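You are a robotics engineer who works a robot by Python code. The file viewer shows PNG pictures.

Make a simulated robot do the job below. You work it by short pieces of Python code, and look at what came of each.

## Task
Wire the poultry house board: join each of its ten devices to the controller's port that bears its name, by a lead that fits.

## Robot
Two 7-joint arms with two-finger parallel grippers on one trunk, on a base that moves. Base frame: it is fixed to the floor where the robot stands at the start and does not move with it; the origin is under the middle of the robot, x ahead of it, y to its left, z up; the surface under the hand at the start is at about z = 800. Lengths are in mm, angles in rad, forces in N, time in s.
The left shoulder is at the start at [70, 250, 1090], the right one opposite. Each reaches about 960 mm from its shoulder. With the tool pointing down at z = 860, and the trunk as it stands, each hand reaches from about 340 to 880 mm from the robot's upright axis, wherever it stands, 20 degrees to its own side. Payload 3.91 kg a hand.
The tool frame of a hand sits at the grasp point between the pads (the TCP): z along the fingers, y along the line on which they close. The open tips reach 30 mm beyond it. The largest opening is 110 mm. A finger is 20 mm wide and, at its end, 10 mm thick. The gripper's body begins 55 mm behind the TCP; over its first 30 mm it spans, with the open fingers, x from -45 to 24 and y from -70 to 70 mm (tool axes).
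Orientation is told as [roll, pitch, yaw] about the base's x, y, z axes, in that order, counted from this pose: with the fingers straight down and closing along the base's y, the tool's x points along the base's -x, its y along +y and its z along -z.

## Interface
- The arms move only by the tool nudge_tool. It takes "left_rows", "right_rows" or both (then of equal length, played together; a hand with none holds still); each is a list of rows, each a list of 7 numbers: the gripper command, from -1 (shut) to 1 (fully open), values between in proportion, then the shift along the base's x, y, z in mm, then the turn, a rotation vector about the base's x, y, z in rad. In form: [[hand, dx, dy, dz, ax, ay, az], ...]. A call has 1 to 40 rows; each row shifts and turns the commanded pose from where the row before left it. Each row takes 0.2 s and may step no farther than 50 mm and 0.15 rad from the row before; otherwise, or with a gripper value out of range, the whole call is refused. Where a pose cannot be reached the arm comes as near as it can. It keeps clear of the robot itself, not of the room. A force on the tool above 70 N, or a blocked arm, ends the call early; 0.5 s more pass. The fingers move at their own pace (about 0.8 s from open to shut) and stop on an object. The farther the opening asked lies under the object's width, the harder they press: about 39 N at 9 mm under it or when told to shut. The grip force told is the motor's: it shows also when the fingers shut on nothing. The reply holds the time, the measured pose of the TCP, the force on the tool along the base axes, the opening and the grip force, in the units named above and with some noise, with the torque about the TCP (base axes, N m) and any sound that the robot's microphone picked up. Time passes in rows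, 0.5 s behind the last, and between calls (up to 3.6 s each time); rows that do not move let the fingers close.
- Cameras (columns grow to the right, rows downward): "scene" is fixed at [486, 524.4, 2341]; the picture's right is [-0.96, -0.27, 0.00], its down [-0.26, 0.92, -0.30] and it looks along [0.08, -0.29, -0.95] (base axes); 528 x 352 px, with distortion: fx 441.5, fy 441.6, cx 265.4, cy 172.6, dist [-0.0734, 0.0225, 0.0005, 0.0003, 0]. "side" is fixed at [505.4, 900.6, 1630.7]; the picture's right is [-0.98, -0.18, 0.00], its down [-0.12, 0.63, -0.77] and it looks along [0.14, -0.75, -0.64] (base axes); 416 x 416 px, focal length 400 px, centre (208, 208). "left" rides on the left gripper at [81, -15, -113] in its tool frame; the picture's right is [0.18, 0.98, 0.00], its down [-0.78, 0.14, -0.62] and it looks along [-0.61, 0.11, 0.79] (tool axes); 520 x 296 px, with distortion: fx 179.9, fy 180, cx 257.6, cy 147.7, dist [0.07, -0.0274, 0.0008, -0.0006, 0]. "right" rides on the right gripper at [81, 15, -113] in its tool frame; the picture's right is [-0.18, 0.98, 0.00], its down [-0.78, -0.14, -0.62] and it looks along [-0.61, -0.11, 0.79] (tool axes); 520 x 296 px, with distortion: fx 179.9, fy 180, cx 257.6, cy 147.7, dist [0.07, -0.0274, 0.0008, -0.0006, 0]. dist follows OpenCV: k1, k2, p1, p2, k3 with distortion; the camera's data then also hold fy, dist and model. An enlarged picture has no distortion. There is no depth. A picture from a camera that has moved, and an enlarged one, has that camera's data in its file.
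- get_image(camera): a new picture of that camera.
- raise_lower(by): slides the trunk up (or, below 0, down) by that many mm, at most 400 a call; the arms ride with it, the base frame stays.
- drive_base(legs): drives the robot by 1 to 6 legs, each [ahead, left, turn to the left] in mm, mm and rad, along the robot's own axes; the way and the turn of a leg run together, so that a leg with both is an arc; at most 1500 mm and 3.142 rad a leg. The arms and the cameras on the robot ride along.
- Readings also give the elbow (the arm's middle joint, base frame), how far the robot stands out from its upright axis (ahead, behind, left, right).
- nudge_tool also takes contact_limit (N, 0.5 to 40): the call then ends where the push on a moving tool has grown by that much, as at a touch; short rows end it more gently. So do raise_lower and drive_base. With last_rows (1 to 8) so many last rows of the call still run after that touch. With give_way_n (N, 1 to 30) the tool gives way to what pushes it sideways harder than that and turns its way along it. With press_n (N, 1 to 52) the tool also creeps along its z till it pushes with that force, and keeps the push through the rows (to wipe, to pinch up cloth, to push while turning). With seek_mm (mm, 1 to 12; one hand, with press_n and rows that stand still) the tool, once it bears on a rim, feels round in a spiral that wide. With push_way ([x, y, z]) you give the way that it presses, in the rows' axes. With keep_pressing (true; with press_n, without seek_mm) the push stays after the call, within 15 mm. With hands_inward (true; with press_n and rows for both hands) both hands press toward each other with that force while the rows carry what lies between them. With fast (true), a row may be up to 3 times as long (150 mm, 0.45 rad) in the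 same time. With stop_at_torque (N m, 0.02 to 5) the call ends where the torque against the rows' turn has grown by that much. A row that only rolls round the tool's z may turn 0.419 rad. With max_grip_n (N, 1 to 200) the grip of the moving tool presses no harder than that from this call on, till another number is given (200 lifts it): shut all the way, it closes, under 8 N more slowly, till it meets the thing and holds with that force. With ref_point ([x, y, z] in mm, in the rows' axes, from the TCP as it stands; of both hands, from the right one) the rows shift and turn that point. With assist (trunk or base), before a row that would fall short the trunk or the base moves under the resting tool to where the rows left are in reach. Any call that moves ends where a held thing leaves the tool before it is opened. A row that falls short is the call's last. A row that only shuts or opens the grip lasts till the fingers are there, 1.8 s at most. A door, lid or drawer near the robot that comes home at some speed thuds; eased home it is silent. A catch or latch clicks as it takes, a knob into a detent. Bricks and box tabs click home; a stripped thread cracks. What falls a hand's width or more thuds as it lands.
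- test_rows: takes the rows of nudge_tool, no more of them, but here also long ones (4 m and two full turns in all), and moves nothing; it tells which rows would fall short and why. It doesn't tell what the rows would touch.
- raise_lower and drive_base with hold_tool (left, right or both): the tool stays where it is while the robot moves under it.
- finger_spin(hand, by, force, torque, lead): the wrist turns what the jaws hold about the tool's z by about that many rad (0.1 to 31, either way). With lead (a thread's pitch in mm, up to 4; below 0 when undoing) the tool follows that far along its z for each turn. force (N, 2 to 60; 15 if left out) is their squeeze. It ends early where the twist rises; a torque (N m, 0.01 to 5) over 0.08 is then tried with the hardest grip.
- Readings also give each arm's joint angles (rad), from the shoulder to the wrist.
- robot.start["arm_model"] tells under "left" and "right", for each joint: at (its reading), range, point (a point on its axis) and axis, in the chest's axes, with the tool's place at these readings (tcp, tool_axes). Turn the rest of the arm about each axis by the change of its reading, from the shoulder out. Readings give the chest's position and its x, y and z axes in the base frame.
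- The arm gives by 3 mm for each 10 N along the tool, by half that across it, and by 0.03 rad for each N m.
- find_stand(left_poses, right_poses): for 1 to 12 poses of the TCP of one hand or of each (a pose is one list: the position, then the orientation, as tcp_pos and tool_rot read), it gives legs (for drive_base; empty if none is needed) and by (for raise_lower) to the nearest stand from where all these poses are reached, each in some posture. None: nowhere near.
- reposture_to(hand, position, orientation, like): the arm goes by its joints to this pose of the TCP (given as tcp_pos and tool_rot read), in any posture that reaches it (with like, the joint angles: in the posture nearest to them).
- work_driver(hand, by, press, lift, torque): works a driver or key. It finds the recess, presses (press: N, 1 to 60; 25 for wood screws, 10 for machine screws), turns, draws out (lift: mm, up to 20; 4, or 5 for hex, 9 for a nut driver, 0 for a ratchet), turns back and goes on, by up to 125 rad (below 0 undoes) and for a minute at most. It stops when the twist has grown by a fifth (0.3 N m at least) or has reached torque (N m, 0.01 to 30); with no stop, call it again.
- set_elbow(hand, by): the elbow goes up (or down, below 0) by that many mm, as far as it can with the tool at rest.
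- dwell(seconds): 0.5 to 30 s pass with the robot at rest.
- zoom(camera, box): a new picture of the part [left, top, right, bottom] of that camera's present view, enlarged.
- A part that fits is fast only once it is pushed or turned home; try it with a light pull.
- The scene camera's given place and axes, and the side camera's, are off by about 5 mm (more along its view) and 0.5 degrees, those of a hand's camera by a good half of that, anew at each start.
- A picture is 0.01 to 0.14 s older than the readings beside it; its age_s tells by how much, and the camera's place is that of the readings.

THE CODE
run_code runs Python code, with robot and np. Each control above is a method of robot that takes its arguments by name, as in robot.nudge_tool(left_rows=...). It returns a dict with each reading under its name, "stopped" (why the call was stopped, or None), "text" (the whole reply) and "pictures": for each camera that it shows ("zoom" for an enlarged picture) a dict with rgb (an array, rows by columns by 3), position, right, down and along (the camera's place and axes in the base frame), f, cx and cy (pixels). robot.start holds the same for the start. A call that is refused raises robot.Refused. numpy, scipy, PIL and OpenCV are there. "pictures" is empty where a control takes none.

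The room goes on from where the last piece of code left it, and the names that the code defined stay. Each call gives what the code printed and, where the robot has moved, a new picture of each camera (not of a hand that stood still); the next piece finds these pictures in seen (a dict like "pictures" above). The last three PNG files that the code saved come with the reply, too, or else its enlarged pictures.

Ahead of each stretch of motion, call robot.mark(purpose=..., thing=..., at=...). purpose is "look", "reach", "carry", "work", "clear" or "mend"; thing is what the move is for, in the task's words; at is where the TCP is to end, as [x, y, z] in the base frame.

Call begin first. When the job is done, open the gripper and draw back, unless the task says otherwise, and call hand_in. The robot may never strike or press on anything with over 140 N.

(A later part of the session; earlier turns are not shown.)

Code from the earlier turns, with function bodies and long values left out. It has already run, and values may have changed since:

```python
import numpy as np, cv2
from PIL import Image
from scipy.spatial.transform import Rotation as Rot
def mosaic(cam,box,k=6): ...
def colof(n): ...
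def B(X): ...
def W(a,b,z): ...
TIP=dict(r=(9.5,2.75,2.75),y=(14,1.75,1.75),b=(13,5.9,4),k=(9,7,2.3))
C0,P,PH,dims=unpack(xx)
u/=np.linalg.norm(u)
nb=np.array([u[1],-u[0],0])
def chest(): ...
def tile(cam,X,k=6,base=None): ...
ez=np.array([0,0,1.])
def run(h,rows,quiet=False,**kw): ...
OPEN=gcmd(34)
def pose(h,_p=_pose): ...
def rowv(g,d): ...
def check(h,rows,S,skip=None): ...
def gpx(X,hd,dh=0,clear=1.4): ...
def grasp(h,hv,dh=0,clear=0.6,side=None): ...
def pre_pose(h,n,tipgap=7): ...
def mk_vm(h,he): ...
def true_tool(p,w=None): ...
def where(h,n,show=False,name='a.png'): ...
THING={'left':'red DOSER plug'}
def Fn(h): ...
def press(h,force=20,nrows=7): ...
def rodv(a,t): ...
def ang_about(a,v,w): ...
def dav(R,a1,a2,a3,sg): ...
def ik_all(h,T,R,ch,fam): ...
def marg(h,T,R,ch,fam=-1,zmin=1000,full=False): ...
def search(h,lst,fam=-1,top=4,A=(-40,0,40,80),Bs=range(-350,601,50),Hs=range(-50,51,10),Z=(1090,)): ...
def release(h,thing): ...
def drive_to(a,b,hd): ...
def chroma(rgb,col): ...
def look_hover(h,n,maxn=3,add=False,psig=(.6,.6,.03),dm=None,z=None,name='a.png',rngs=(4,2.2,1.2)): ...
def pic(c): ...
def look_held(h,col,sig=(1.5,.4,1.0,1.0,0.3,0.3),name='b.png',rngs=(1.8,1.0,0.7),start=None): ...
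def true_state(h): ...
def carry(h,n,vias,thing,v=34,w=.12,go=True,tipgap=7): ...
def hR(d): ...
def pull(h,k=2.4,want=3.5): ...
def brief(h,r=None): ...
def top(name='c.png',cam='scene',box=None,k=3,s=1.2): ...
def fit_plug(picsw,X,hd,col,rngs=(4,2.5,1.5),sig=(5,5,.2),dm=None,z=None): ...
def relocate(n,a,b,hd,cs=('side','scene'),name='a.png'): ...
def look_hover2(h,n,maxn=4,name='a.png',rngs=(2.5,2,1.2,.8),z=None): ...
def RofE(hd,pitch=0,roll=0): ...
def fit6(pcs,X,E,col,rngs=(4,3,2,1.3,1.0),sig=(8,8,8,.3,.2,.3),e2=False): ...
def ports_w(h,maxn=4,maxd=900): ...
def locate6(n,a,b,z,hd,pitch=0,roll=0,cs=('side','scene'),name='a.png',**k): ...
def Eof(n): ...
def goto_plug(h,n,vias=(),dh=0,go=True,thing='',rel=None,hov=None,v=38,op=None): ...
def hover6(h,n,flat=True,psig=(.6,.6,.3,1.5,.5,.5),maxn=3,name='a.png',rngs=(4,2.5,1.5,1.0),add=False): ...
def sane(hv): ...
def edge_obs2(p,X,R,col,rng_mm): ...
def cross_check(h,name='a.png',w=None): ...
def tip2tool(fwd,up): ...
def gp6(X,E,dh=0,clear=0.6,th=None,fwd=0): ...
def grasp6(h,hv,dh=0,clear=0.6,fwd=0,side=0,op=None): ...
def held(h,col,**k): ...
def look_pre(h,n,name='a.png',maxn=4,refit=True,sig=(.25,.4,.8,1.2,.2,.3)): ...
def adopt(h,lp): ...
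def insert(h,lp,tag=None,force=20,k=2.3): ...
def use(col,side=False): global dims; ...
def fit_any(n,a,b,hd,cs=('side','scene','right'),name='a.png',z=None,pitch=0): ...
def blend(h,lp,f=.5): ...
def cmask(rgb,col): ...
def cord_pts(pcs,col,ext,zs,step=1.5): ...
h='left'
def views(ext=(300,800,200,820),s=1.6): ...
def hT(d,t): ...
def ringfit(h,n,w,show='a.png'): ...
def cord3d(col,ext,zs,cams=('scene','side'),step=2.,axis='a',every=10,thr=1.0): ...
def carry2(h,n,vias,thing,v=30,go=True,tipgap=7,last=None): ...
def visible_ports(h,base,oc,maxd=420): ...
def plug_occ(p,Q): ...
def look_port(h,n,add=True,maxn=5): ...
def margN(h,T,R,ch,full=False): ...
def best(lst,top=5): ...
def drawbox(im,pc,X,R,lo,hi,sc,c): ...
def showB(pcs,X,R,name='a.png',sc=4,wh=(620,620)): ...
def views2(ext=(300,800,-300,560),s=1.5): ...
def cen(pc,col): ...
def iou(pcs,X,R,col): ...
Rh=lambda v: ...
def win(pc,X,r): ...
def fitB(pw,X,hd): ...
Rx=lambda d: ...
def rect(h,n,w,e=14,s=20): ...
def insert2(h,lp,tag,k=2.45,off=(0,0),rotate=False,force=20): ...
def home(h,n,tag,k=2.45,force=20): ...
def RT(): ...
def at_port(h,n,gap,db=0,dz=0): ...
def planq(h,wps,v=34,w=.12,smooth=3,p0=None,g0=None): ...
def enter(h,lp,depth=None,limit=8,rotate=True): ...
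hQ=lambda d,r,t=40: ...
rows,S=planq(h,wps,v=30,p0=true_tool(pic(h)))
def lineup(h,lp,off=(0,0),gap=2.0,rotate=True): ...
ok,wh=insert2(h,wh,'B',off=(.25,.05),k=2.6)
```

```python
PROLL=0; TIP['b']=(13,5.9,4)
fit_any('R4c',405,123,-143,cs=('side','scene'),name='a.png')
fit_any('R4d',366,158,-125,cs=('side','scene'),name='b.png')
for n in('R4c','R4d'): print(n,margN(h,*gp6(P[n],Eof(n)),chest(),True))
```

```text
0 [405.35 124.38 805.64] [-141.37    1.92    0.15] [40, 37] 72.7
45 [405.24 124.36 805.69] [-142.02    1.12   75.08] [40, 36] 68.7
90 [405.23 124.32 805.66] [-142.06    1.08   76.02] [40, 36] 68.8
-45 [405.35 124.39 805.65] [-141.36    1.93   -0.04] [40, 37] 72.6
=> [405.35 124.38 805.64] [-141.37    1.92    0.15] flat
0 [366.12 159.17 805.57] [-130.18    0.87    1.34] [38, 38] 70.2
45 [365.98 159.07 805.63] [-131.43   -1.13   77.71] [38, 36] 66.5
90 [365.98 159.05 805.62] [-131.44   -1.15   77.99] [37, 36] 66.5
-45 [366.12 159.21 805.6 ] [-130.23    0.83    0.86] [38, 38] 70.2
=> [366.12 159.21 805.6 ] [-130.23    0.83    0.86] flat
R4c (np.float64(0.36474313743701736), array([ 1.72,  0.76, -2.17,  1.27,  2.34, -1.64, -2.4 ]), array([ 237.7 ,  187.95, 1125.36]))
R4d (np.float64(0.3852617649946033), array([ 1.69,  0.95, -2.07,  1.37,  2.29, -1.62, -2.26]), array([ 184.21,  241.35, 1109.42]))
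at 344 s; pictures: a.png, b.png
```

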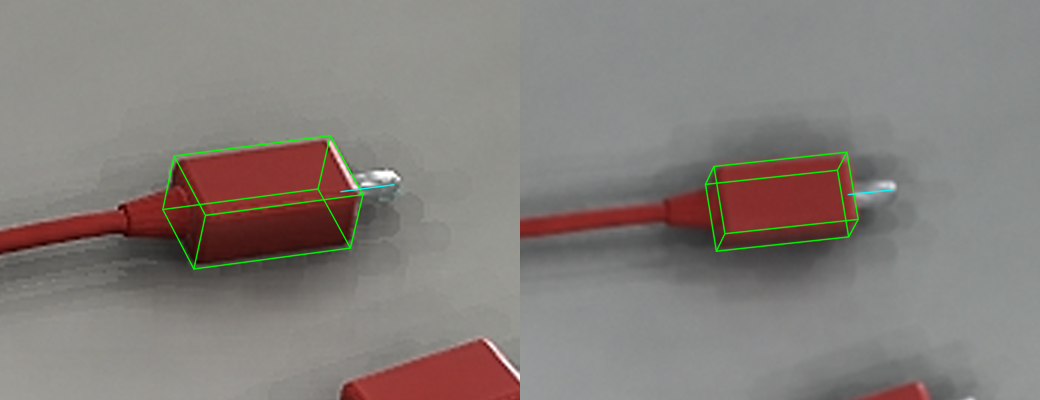

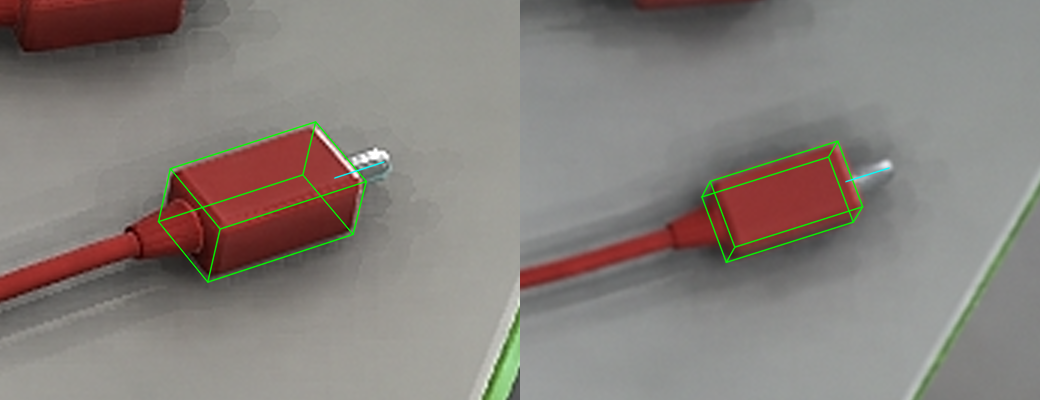

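```python
use('r'); Tg,Rg=gp6(P['R4c'],Eof('R4c'),0,1.4); Th=Tg+ez*40; T,R=pose(h)
wps=[(T-R[:,2]*42,R,OPEN,18),(W(650,40,1010),hQ(-10,70),OPEN),(W(540,110,1000),hQ(-65,15),OPEN),(Th+ez*35,Rg,OPEN),(Th,Rg,OPEN,18)]
rows,S=planq(h,wps,v=34,w=.135,g0=OPEN); check(h,rows,S,'cMODEM')
```

```text
30 rows; every row is in reach | f_table=41.4@30 f_face=6.2@0 f_plugged=41.0@0 b_face=23.9@0 b_knob=19.2@0 b_plugged=48.9@0 | {'q': array([ 1.6 ,  0.83, -1.82,  1.3 ,  2.18, -1.82, -2.27]), 'margin': np.float64(0.16), 'elbow_min': 1094, 'err': np.float64(0.0), 'elbow': array([ 155.,  261., 1094.])}
at 344 s; pictures: scene, side
```

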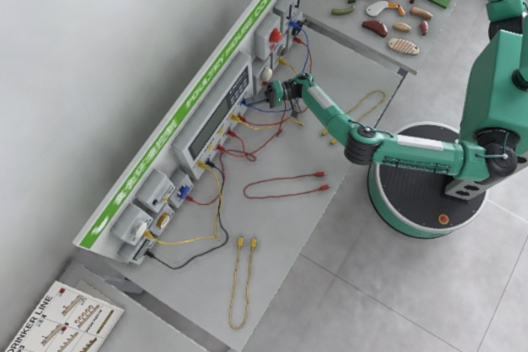

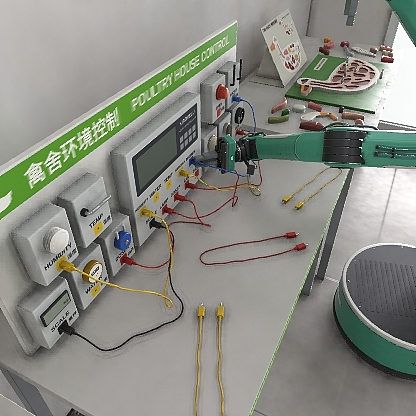

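```python
robot.mark(purpose='clear',thing=THING[h],at=wps[0][0].tolist()); run(h,[rowv(OPEN,0*nb)],quiet=True)
robot.mark(purpose='reach',thing='red lead for the siren',at=Tg.tolist()); run(h,rows)
USEPL=False; hv=hover6(h,'R4c'); print(sane(hv))
if sane(hv):
    grasp6(h,hv,clear=0.9); p=held(h,'r')
```

```text
t=351.9 tcp=[416.94 136.2  871.5 ] hd=-141.5 roll=-0.1 tilt=40.0 F=[ 0.32  0.71 -0.4 ] w=34.2 gf=0.0 q=[ 1.59  0.84 -1.79  1.32  2.17 -1.83 -2.25] el=[ 152.  264. 1092.]
hover R4c w [ 0.44 -0.45 -0.  ] [ 0.03 -0.09  0.16] [] 25 edge px 1.12 plug moved [-0.16  0.09  0.  ] [ 0.36 -0.    0.  ] true-read [-0.43 -0.57 -0.48]
True
{'f_table': (0.9, 6)}
t=354.1 tcp=[417.2  136.38 829.5 ] hd=-141.2 roll=0.0 tilt=39.6 F=[-0.73  0.73 -0.6 ] w=13.7 gf=39.5 q=[ 1.53  0.83 -1.81  1.29  2.14 -1.76 -2.29] el=[ 153.  260. 1077.]
inhand n 46 rms 0.64 v [-0.2   0.1   0.04  0.61  0.14 -0.25] tool [ 1.73  0.49 28.21] rot vs nominal [-0.26  0.59  0.27]
held: rel [  2.54 -22.87 154.72] plug centre from fingertip centre (fwd,side,up) [-2.2   0.1  -0.86] rot [-0.25  0.61  0.14] tilt 39.61 z-ZC 0.88
at 354 s; pictures: scene, left, side, a.png, b.png
```

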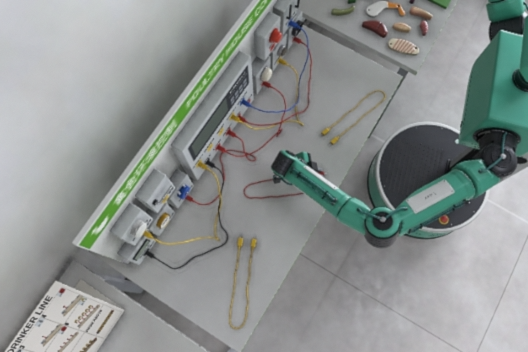

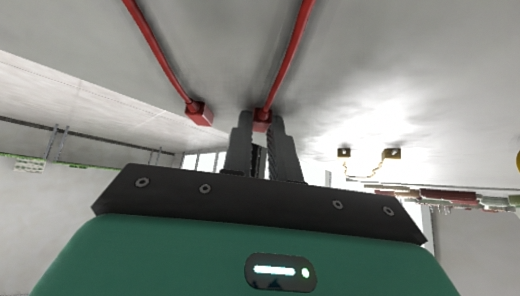

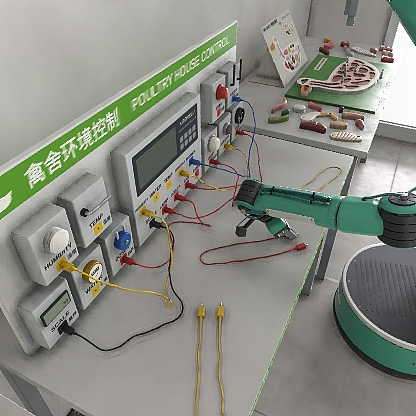

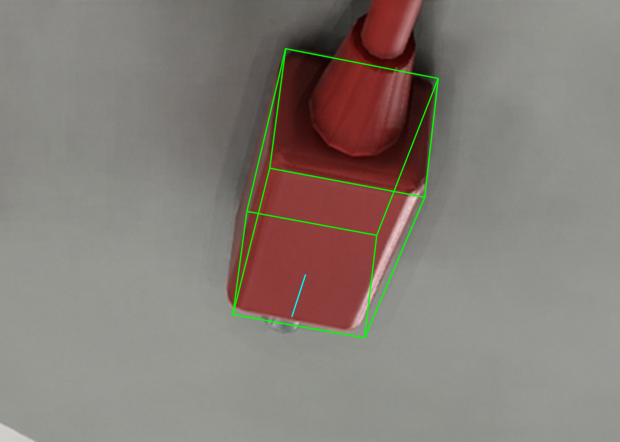

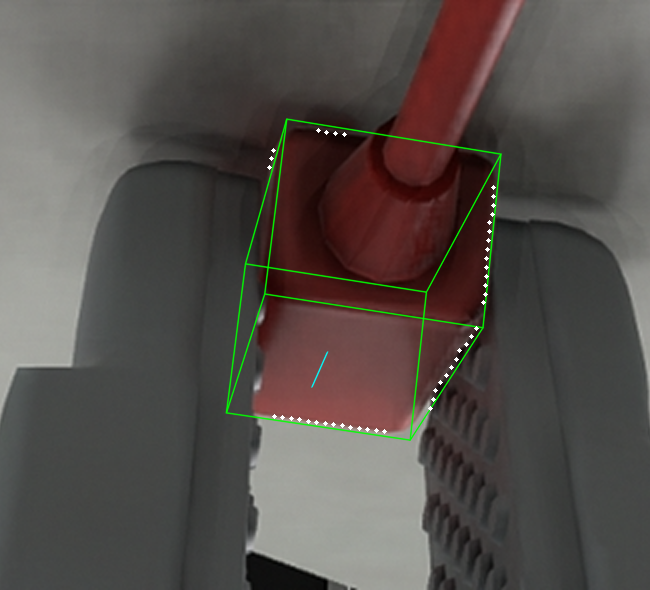

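```python
print(cord3d('b',(590,730,-60,100),np.arange(800,950,2.)))
T,R=pose(h)
vias=[(T+ez*45,R,18),(W(480,70,940),hR(-95)),(W(600,40,985),hR(-40)),(W(670,40,985),hR(-6))]
carry2(h,'cSIREN',vias,'red lead for the siren',last=[(20,70,24),(10,8,18)],go=False,tipgap=5)
```

```text
[[728.    78.   936.     0.66]
 [718.    76.   934.     0.42]
 [708.    74.   934.     0.42]
 [698.    72.   932.     0.44]
 [688.    70.   930.     0.44]
 [678.    64.   926.     0.43]
 [668.    58.   922.     0.45]
 [658.    46.   914.     0.46]
 [648.    36.   904.     0.45]
 [638.    22.   894.     0.47]
 [628.     4.   878.     0.4 ]
 [618.   -34.   854.     0.53]
 [608.   -28.   892.     0.58]
 [598.     4.   948.     0.65]]
31 rows; every row is in reach | f_table=1.4@0 f_face=18.4@31 f_plugged=8.9@26 b_table=23.3@0 b_face=36.4@31 b_knob=46.1@31 b_plugged=11.8@27 | {'q': array([ 1.85,  0.38, -2.29,  1.21,  1.59, -0.5 ,  0.7 ]), 'margin': np.float64(0.2), 'elbow_min': 1074, 'err': np.float64(0.0), 'elbow': array([ 272.,  141., 1183.])}
at 354 s; pictures: scene, side, 1589_zoom.png, 1590_zoom.png, 1591_zoom.png
```

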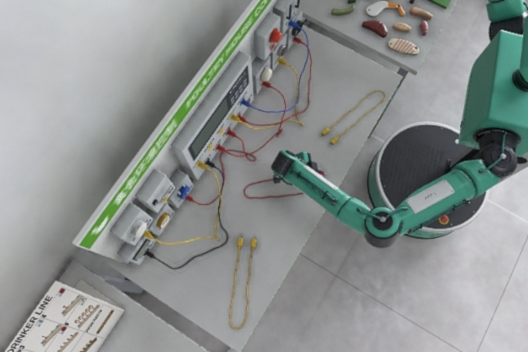

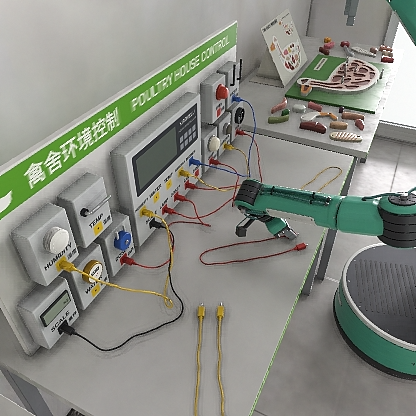

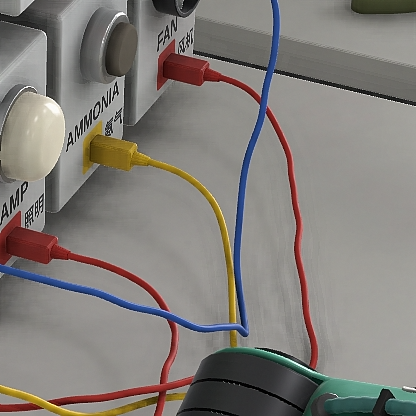

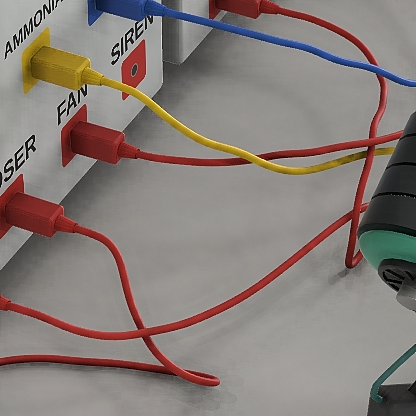

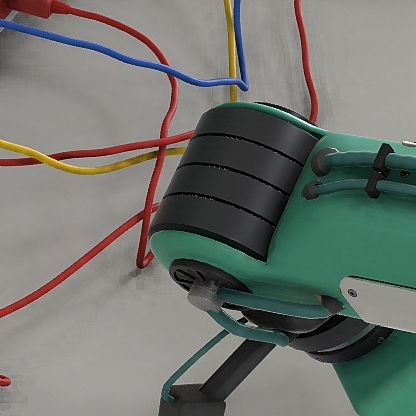

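```python
USEPL=True
carry2(h,'cSIREN',vias,'red lead for the siren',last=[(20,70,24),(10,8,18)],tipgap=5)
lp=look_pre(h,'cSIREN'); top('c.png')
m=mosaic('side',[60,130,360,416],3); Image.fromarray(m['rgb']).save('b.png')
```

```text
31 rows; every row is in reach | f_table=1.4@0 f_face=18.4@31 f_plugged=8.9@26 b_table=23.3@0 b_face=36.4@31 b_knob=46.1@31 b_plugged=11.8@27 | {'q': array([ 1.85,  0.38, -2.29,  1.21,  1.59, -0.5 ,  0.7 ]), 'margin': np.float64(0.2), 'elbow_min': 1074, 'err': np.float64(0.0), 'elbow': array([ 272.,  141., 1183.])}
t=360.6 tcp=[721.71  40.35 888.3 ] hd=-0.6 roll=0.1 tilt=40.6 F=[ 0.6  -0.66 -0.6 ] w=13.7 gf=38.7 q=[ 1.78  0.44 -2.13  1.22  1.47 -0.59  0.69] el=[ 267.  158. 1157.]
view [ 1.07 -0.23 -1.01] [-1.75  0.67 -0.52] [('cWATER', 28), ('cFAN', 11), ('dLAMP', 19), ('cDOSER', 19)] 0.24
inhand n 50 rms 0.92 v [-0.24  0.15 -0.13 -0.44  0.04 -0.31] tool [ 3.4 -0.4 29.9] rot vs nominal [-0.49  0.09  0.19]
tip-port: table fit [-2.67 -2.84 -0.97] refit [-2.91 -2.67 -0.93] rot [-0.09 -0.03 -0.45] [-0.4  -0.47 -0.41]
at 361 s; pictures: scene, left, side, a.png, c.png, b.png
```

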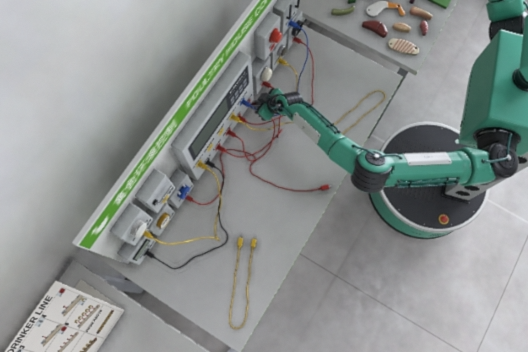

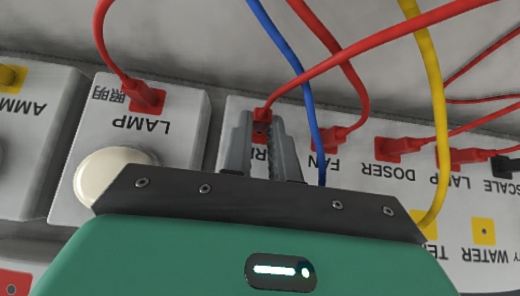

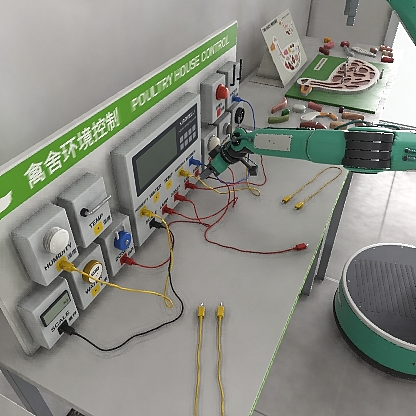

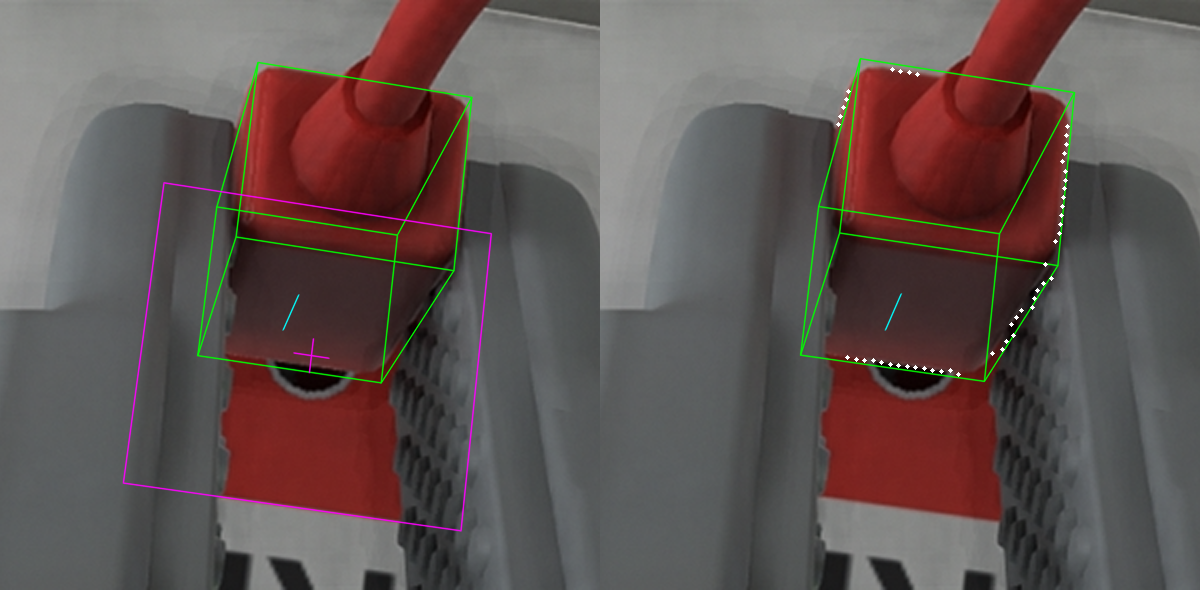

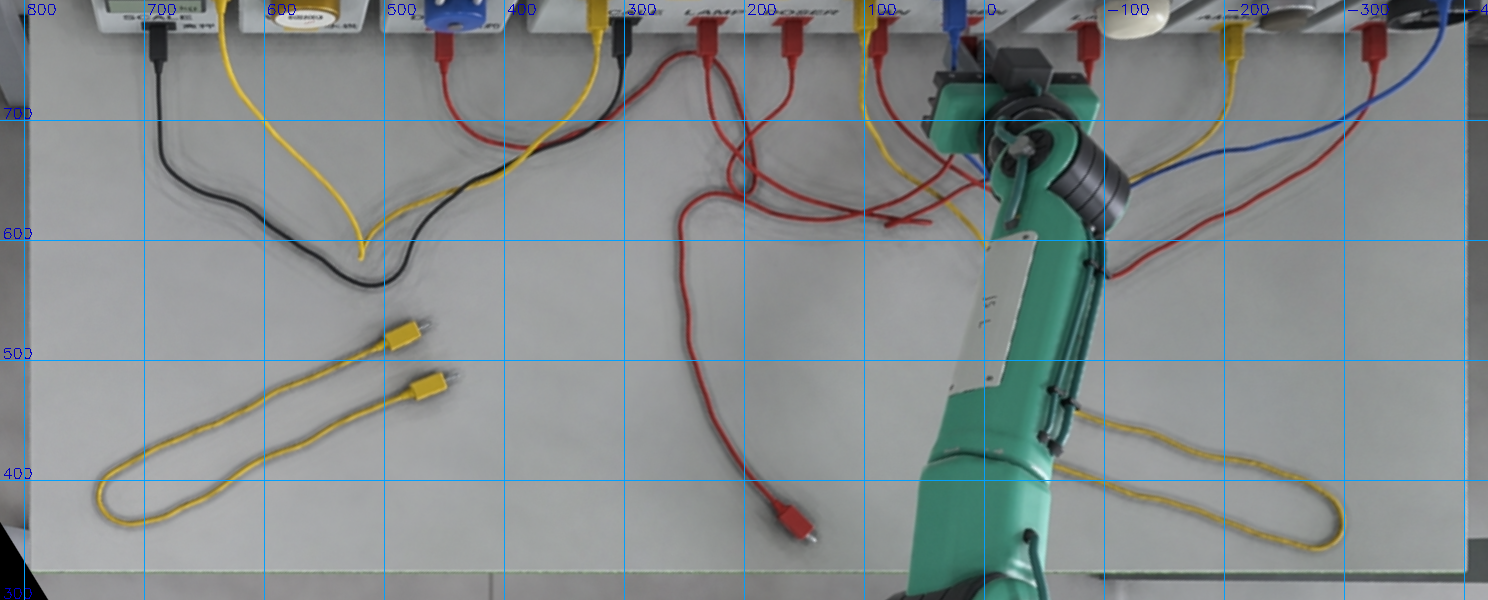

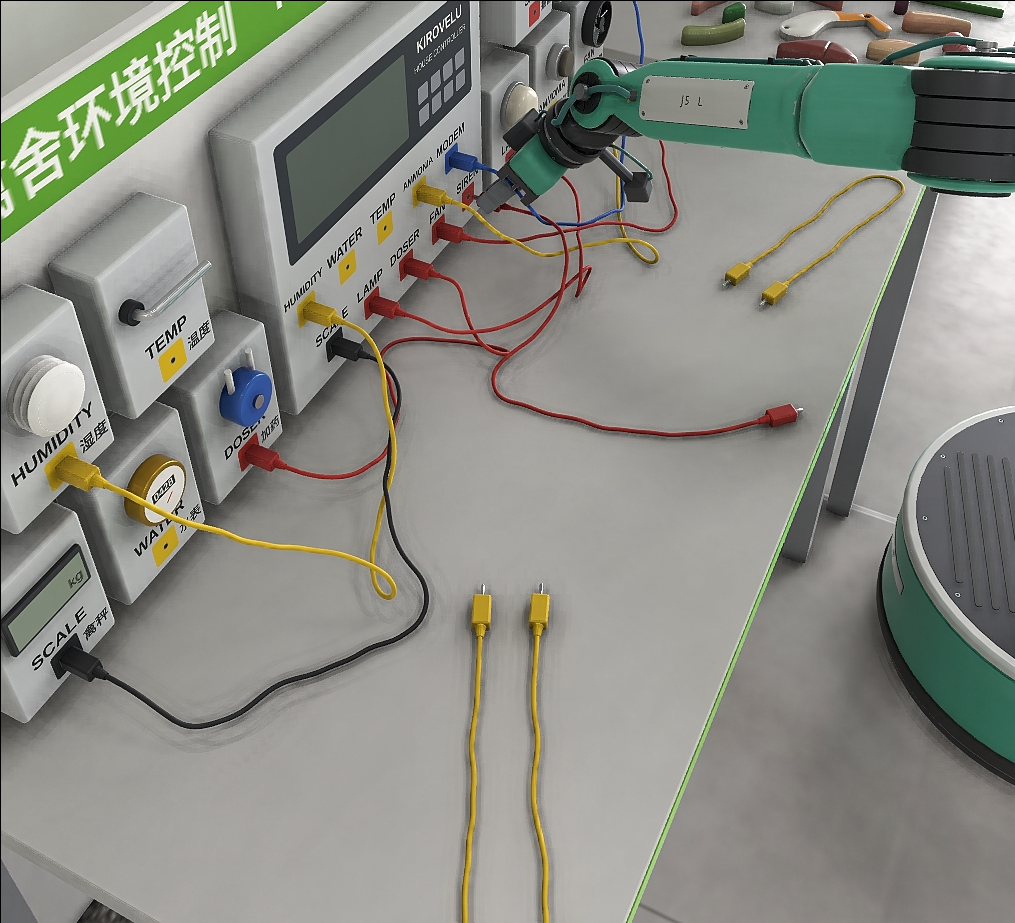

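```python
l2=blend(h,lp); wh=lineup(h,l2,off=(.25,-.05),gap=2.2)
if np.hypot(wh['dtip'][1]-.25,wh['dtip'][2])<2.0: ok,wh=insert2(h,wh,'R4',off=(.25,-.05),k=2.55)
```

```text
view [ 1.15 -0.18 -1.3 ] [ 0.67 -0.15 -0.1 ] [('cWATER', 28), ('cFAN', 11), ('dLAMP', 19)] 0.24
front-port [-11.77   0.3    0.4 ] tip-port [-2.27  0.32  0.41] rot [-0.24 -0.07  0.11]
t=363.6 tcp=[728.65  42.63 888.7 ] hd=0.2 roll=0.4 tilt=40.3 F=[-3.32  1.45  0.7 ] w=13.7 gf=39.0 q=[ 1.78  0.41 -2.14  1.17  1.51 -0.59  0.66] el=[ 270.  147. 1159.]
   !! ['stopped in row 10 (left hand): the force on the tool changed by as much as was asked; the commanded pose now l']
view [ 1.05 -0.48 -1.22] [-0.31  0.45 -0.15] [('cWATER', 28), ('cFAN', 13), ('dLAMP', 19)] 0.26
front-port [-4.74  0.38 -0.04] tip-port [ 4.76  0.43 -0.07] rot [-0.07  0.19  0.29]
t=365.2 tcp=[733.69  42.09 888.3 ] hd=0.1 roll=0.4 tilt=39.7 F=[-17.02   0.25   0.8 ] w=13.7 gf=38.5 q=[ 1.76  0.4  -2.12  1.13  1.55 -0.61  0.61] el=[ 273.  144. 1152.]
   !! ['heard: snap']
snap True
pulled 8.0 F [3.2  1.53 0.7 ] None []
view [ 0.13 -1.32 -0.78] [-0.04  0.35  0.57] [('cTEMP', 8), ('cWATER', 28), ('cFAN', 11)] 0.29
front-port [0.19 0.3  0.01] tip-port [ 9.69  0.36 -0.01] rot [-0.01  0.12  0.39]
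HOME
at 367 s; pictures: scene, left, side, a.png
```

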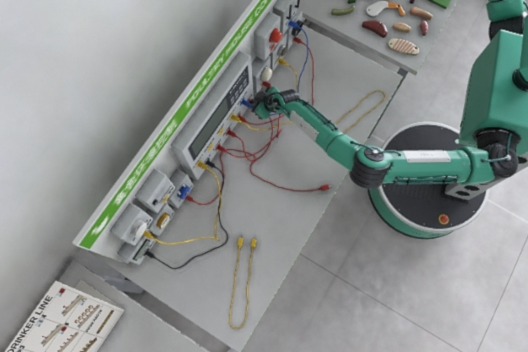

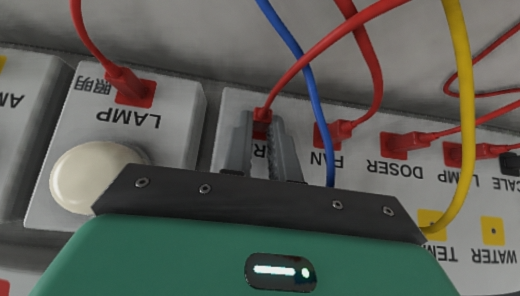

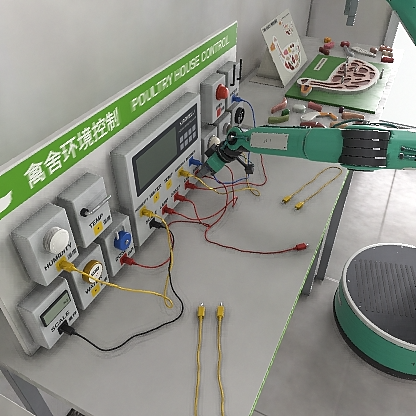

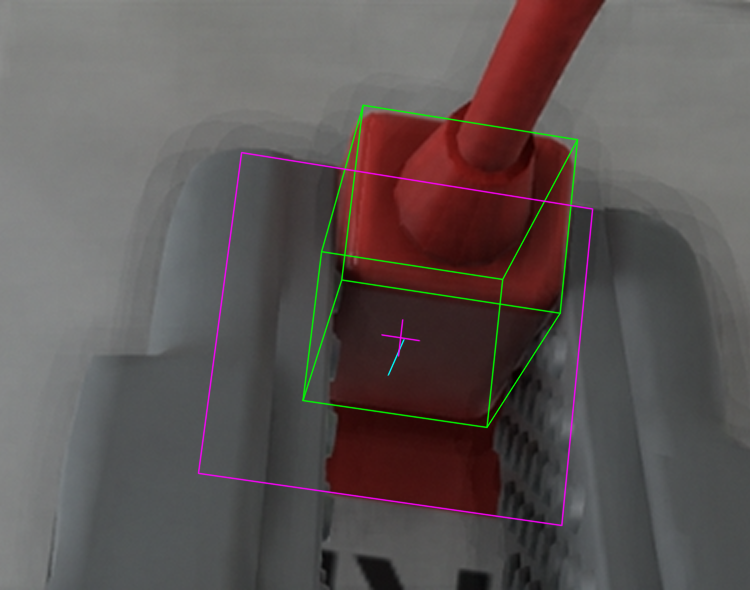

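```python
fit_any('R4e',366,159,-131,cs=('side','scene'),name='c.png')
goto_plug('left','R4e',vias=[(W(665,36,990),hR(-5)),(W(520,110,985),hR(-70))],rel='cSIREN',thing='red lead for the siren',go=True,v=36,hov=ez*40)
USEPL=False; hv=hover6(h,'R4e'); print(sane(hv))
if sane(hv):
    grasp6(h,hv,clear=0.9); p=held(h,'r')
```

```text
0 [365.46 158.99 805.91] [-134.43    1.3    -1.4 ] [38, 37] 70.1
45 [365.34 158.9  805.93] [-135.32   -0.07   74.31] [38, 37] 68.4
90 [365.35 158.88 805.9 ] [-135.35   -0.1    75.05] [38, 37] 68.5
-45 [365.45 159.02 805.94] [-134.46    1.29   -1.76] [38, 37] 70.0
=> [365.46 158.99 805.91] [-134.43    1.3    -1.4 ] flat
28 rows; every row is in reach | f_table=41.4@28 f_face=4.2@0 f_knob=55.0@4 f_plugged=6.4@4 b_face=22.1@0 b_knob=35.6@0 b_plugged=6.0@2 | {'q': array([ 1.56,  0.98, -1.76,  1.38,  2.16, -1.8 , -2.2 ]), 'margin': np.float64(0.18), 'elbow_min': 1086, 'err': np.float64(0.0), 'elbow': array([ 100.,  287., 1086.])}
at grasp {'f_table': 1.4, 'b_table': 23.1} margin 0.37
t=373.2 tcp=[376.85 173.35 870.1 ] hd=-134.1 roll=-0.3 tilt=40.3 F=[-0.93  0.36  0.1 ] w=33.8 gf=0.1 q=[ 1.56  0.99 -1.74  1.39  2.16 -1.81 -2.19] el=[  96.  287. 1082.]
hover R4e w [ 0.11  0.92 -0.46] [ 0.42 -0.11 -0.24] [] 25 edge px 0.9 plug moved [ 0.04 -0.27  0.  ] [ 0.4 -0.   0. ] true-read [ 0.08 -0.65  1.17]
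True
{'f_table': (0.9, 6)}
t=375.1 tcp=[376.01 171.55 829.9 ] hd=-134.1 roll=0.4 tilt=40.1 F=[-0.59  0.25 -0.3 ] w=13.7 gf=39.7 q=[ 1.5   0.98 -1.76  1.37  2.13 -1.74 -2.24] el=[  99.  288. 1071.]
inhand n 49 rms 0.83 v [-0.38  0.23  0.23  0.19  0.07 -0.1 ] tool [ 2.48  2.28 29.63] rot vs nominal [-0.1   0.21  0.06]
held: rel [  2.67 -22.7  154.53] plug centre from fingertip centre (fwd,side,up) [-2.38  0.23 -0.67] rot [-0.1   0.19  0.07] tilt 40.03 z-ZC -0.14
at 375 s; pictures: scene, left, side, c.png, a.png, b.png
```

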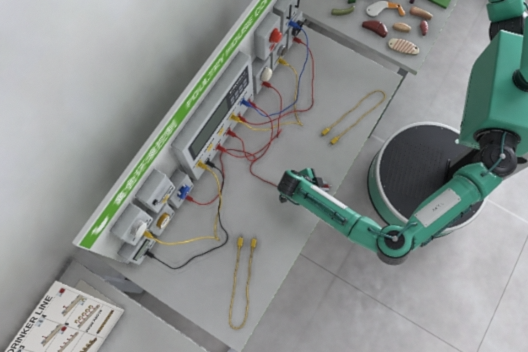

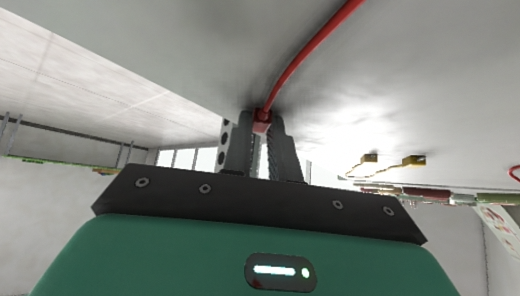

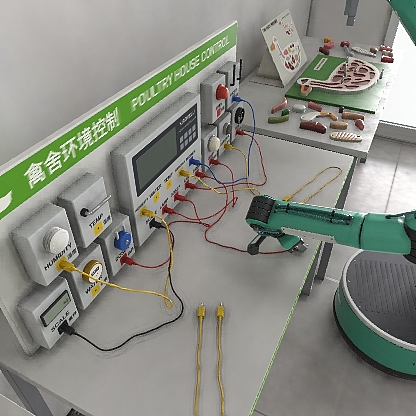

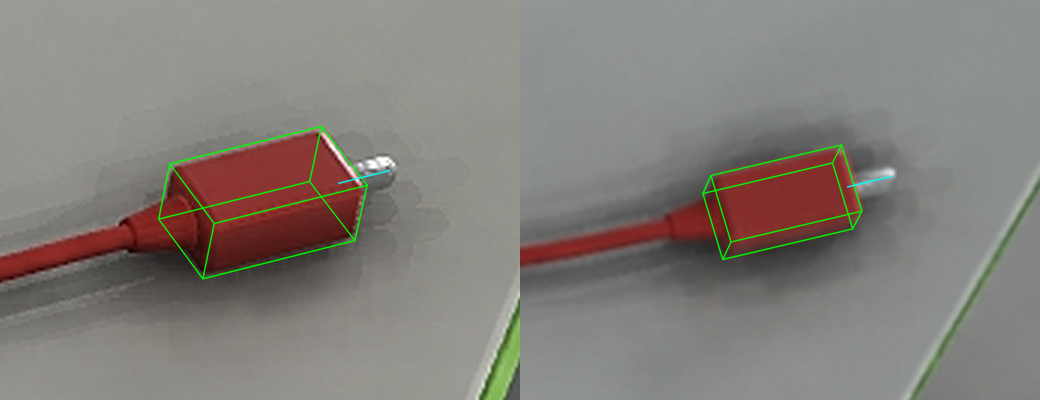

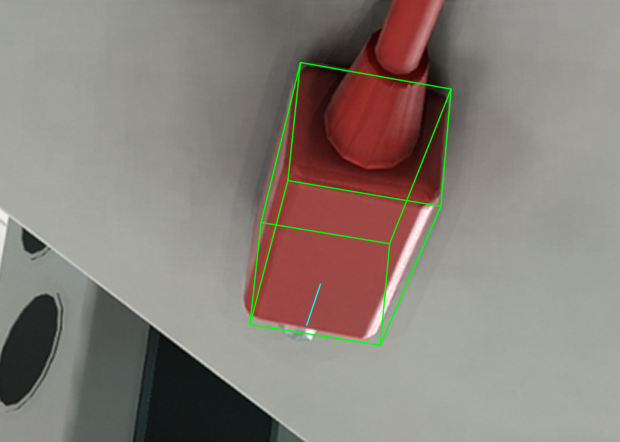

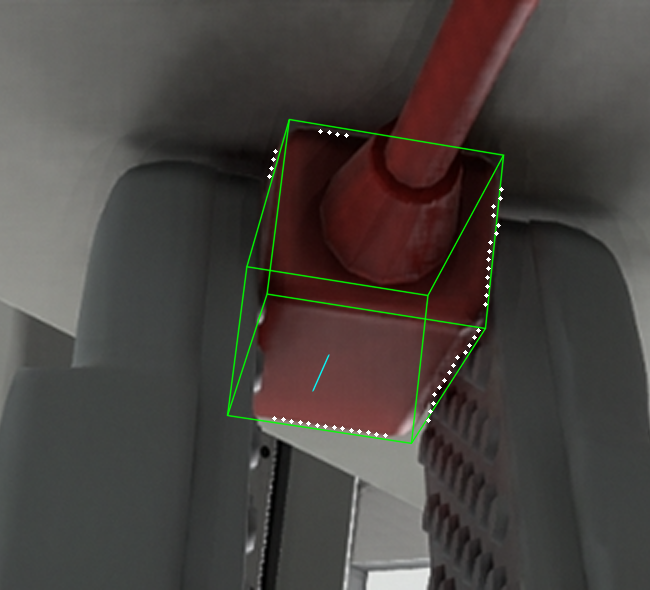

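```python
T,R=pose(h); USEPL=True
vias=[(T+ez*45,R,18),(W(450,110,1010),hT(-90,45)),(W(540,0,1120),hT(-45,48)),(W(630,-100,1090),hT(-10,43))]
carry(h,'dSIREN',vias,'red lead for the siren',v=32,tipgap=6.5,go=False)
```

```text
28 rows; every row is in reach | f_table=0.1@0 f_face=19.7@28 f_knob=24.1@28 b_table=21.7@0 b_face=37.5@28 b_knob=19.7@28 | {'q': array([ 2.03,  0.19, -2.12,  1.24,  1.63, -0.79,  0.86]), 'margin': np.float64(0.21), 'elbow_min': 1069, 'err': np.float64(0.0), 'elbow': array([ 286.,   63., 1257.])}
at 375 s; pictures: scene, side
```

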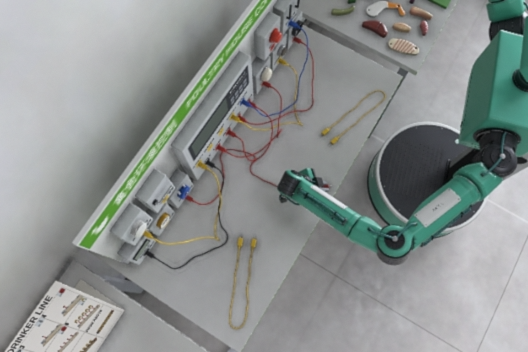

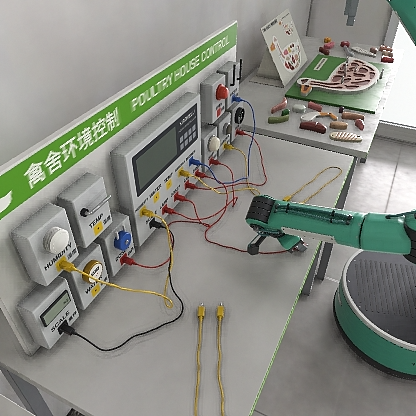

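```python
carry(h,'dSIREN',vias,'red lead for the siren',v=32,tipgap=6.5)
lp=look_pre(h,'dSIREN'); top('c.png')
X=P['dSIREN']+ez*50-nb*30; Image.fromarray(cv2.resize(tile('side',X,6)['rgb'],None,fx=2,fy=2,interpolation=cv2.INTER_CUBIC)).save('b.png')
```

```text
28 rows; every row is in reach | f_table=0.1@0 f_face=19.7@28 f_knob=24.1@28 b_table=21.7@0 b_face=37.5@28 b_knob=19.7@28 | {'q': array([ 2.03,  0.19, -2.12,  1.24,  1.63, -0.79,  0.86]), 'margin': np.float64(0.21), 'elbow_min': 1069, 'err': np.float64(0.0), 'elbow': array([ 286.,   63., 1257.])}
t=381.8 tcp=[ 716.38 -126.17 1035.5 ] hd=-0.1 roll=-0.2 tilt=40.0 F=[-0.15  0.16 -0.1 ] w=13.7 gf=38.8 q=[ 2.03  0.2  -2.1   1.27  1.6  -0.8   0.88] el=[ 286.   68. 1258.]
view [-0.75 -0.9  -1.65] [-0.17 -0.02 -0.21] [('dMODEM', 19), ('dLAMP', 20), ('cMODEM', 19), ('cSIREN', 19)] 0.3
inhand n 48 rms 1.04 v [-0.21  0.19 -0.08 -0.49  0.13 -0.46] tool [ 3.27 -0.6  29.9 ] rot vs nominal [-0.52 -0.25  0.23]
tip-port: table fit [-8.15 -2.   -1.15] refit [-8.37 -1.76 -1.04] rot [-0.23  0.18 -0.04] [-0.7  -0.3   0.09]
at 382 s; pictures: scene, left, side, a.png, c.png, b.png
```

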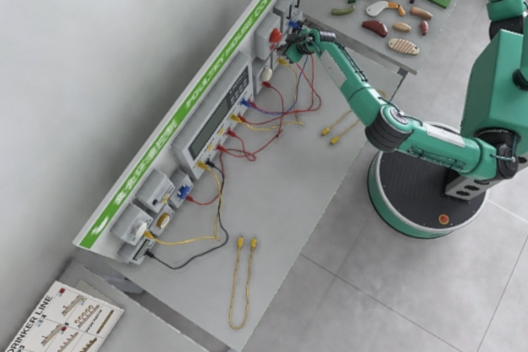

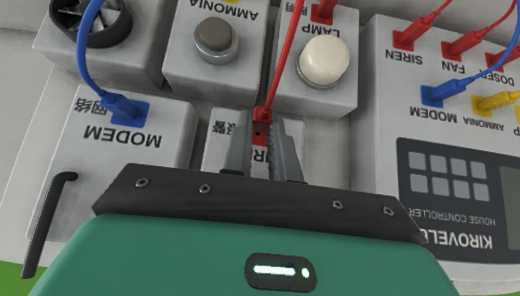

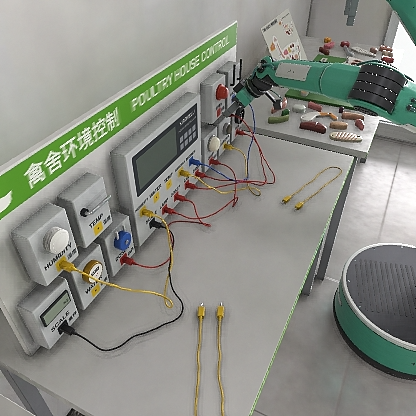

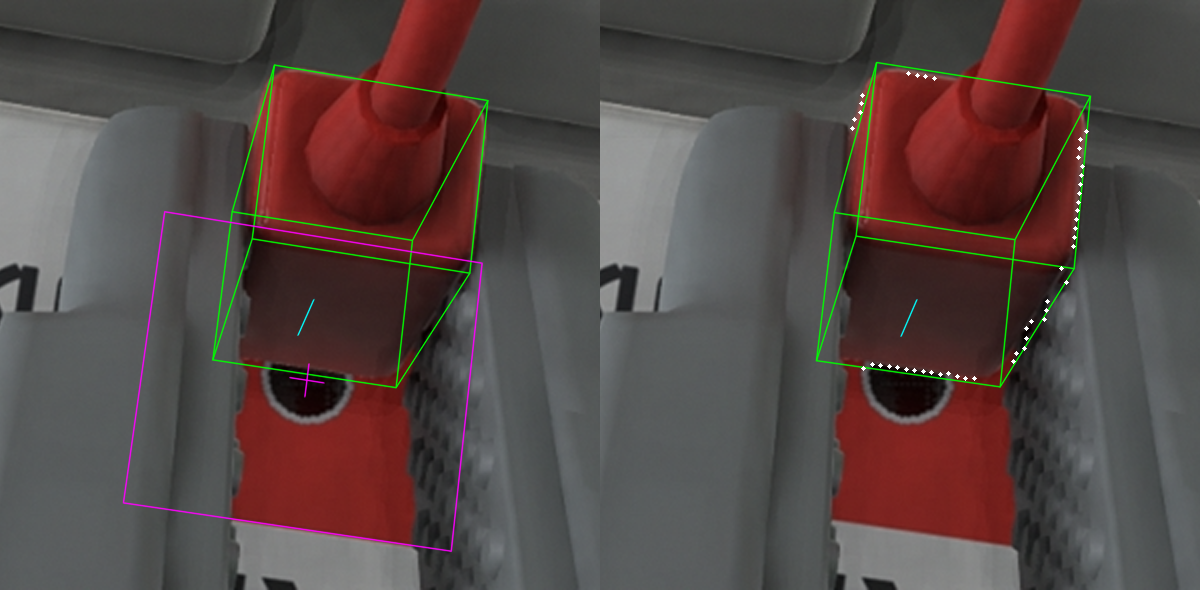

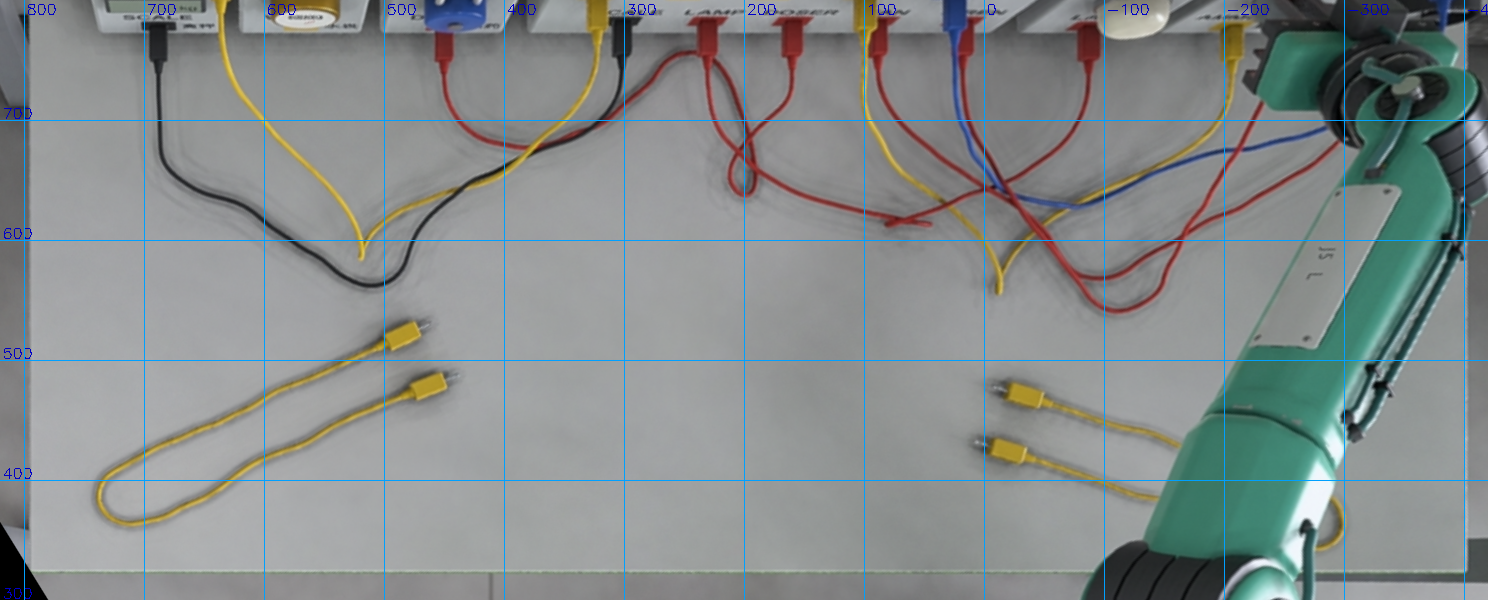

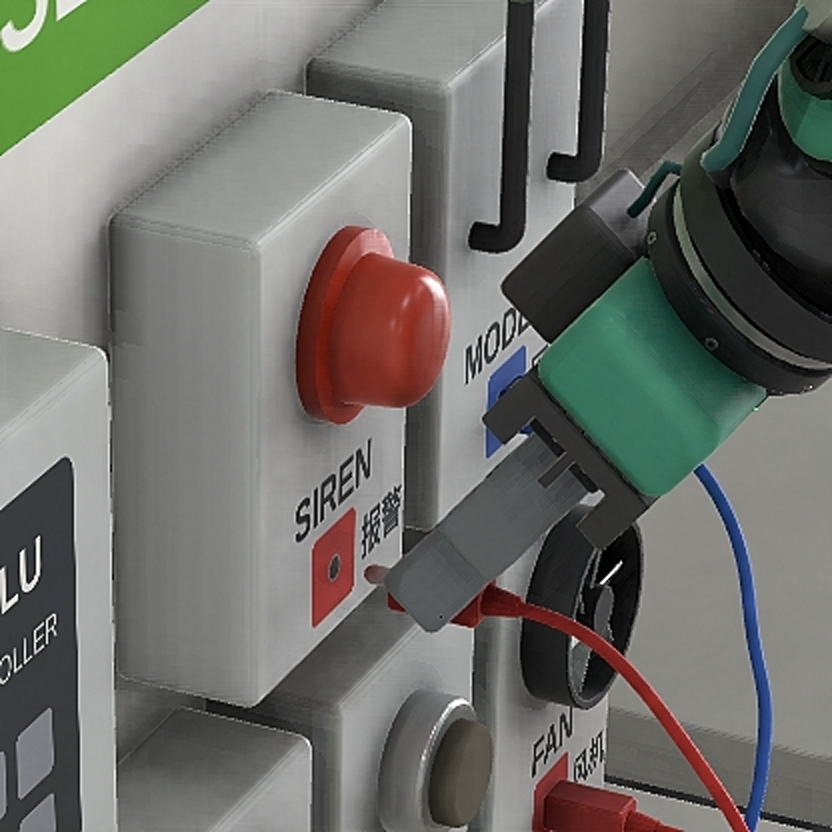

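```python
l2=blend(h,lp); wh=lineup(h,l2,off=(.1,0),gap=2.5)
if np.hypot(wh['dtip'][1]-.1,wh['dtip'][2])<2.2: ok,wh=insert2(h,wh,'R4',off=(.1,0),k=2.55)
X=P['dSIREN']+ez*50-nb*30; Image.fromarray(cv2.resize(tile('side',X,6)['rgb'],None,fx=2,fy=2,interpolation=cv2.INTER_CUBIC)).save('b.png')
```

```text
view [-0.69 -1.02 -1.78] [-0.35  0.53 -0.66] [('dMODEM', 19), ('cMODEM', 19), ('cSIREN', 19)] 0.37
front-port [-11.84   0.95   0.59] tip-port [-2.34  0.96  0.53] rot [0.02 0.32 0.12]
t=385.0 tcp=[ 730.03 -123.74 1037.2 ] hd=-0.1 roll=0.4 tilt=39.3 F=[-1.73  0.96 -0.3 ] w=13.7 gf=39.0 q=[ 2.01  0.17 -2.1   1.19  1.66 -0.82  0.81] el=[ 291.   61. 1254.]
   !! ['stopped in row 10 (left hand): the force on the tool changed by as much as was asked; the commanded pose now l']
view [ 0.66 -1.29  0.39] [ 1.35 -0.21 -0.32] [('dMODEM', 19), ('cMODEM', 19), ('cSIREN', 19)] 0.34
front-port [-3.93  0.42  0.12] tip-port [ 5.57  0.45 -0.01] rot [0.16 0.8  0.2 ]
t=386.7 tcp=[ 733.38 -123.83 1036.4 ] hd=-0.0 roll=0.4 tilt=39.0 F=[-20.89   0.71  -1.7 ] w=13.7 gf=38.8 q=[ 2.    0.16 -2.09  1.15  1.67 -0.83  0.78] el=[ 295.   52. 1246.]
   !! ['heard: snap']
snap True
pulled 9.6 F [4.01 1.97 0.7 ] None []
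view [-0.85 -1.93 -0.33] [-0.27 -0.52 -0.11] [('dMODEM', 19), ('cMODEM', 19), ('cSIREN', 19)] 0.34
front-port [0.6  0.38 0.04] tip-port [10.1   0.37  0.04] rot [ 0.1  -0.02 -0.03]
HOME
at 388 s; pictures: scene, left, side, a.png, b.png
```

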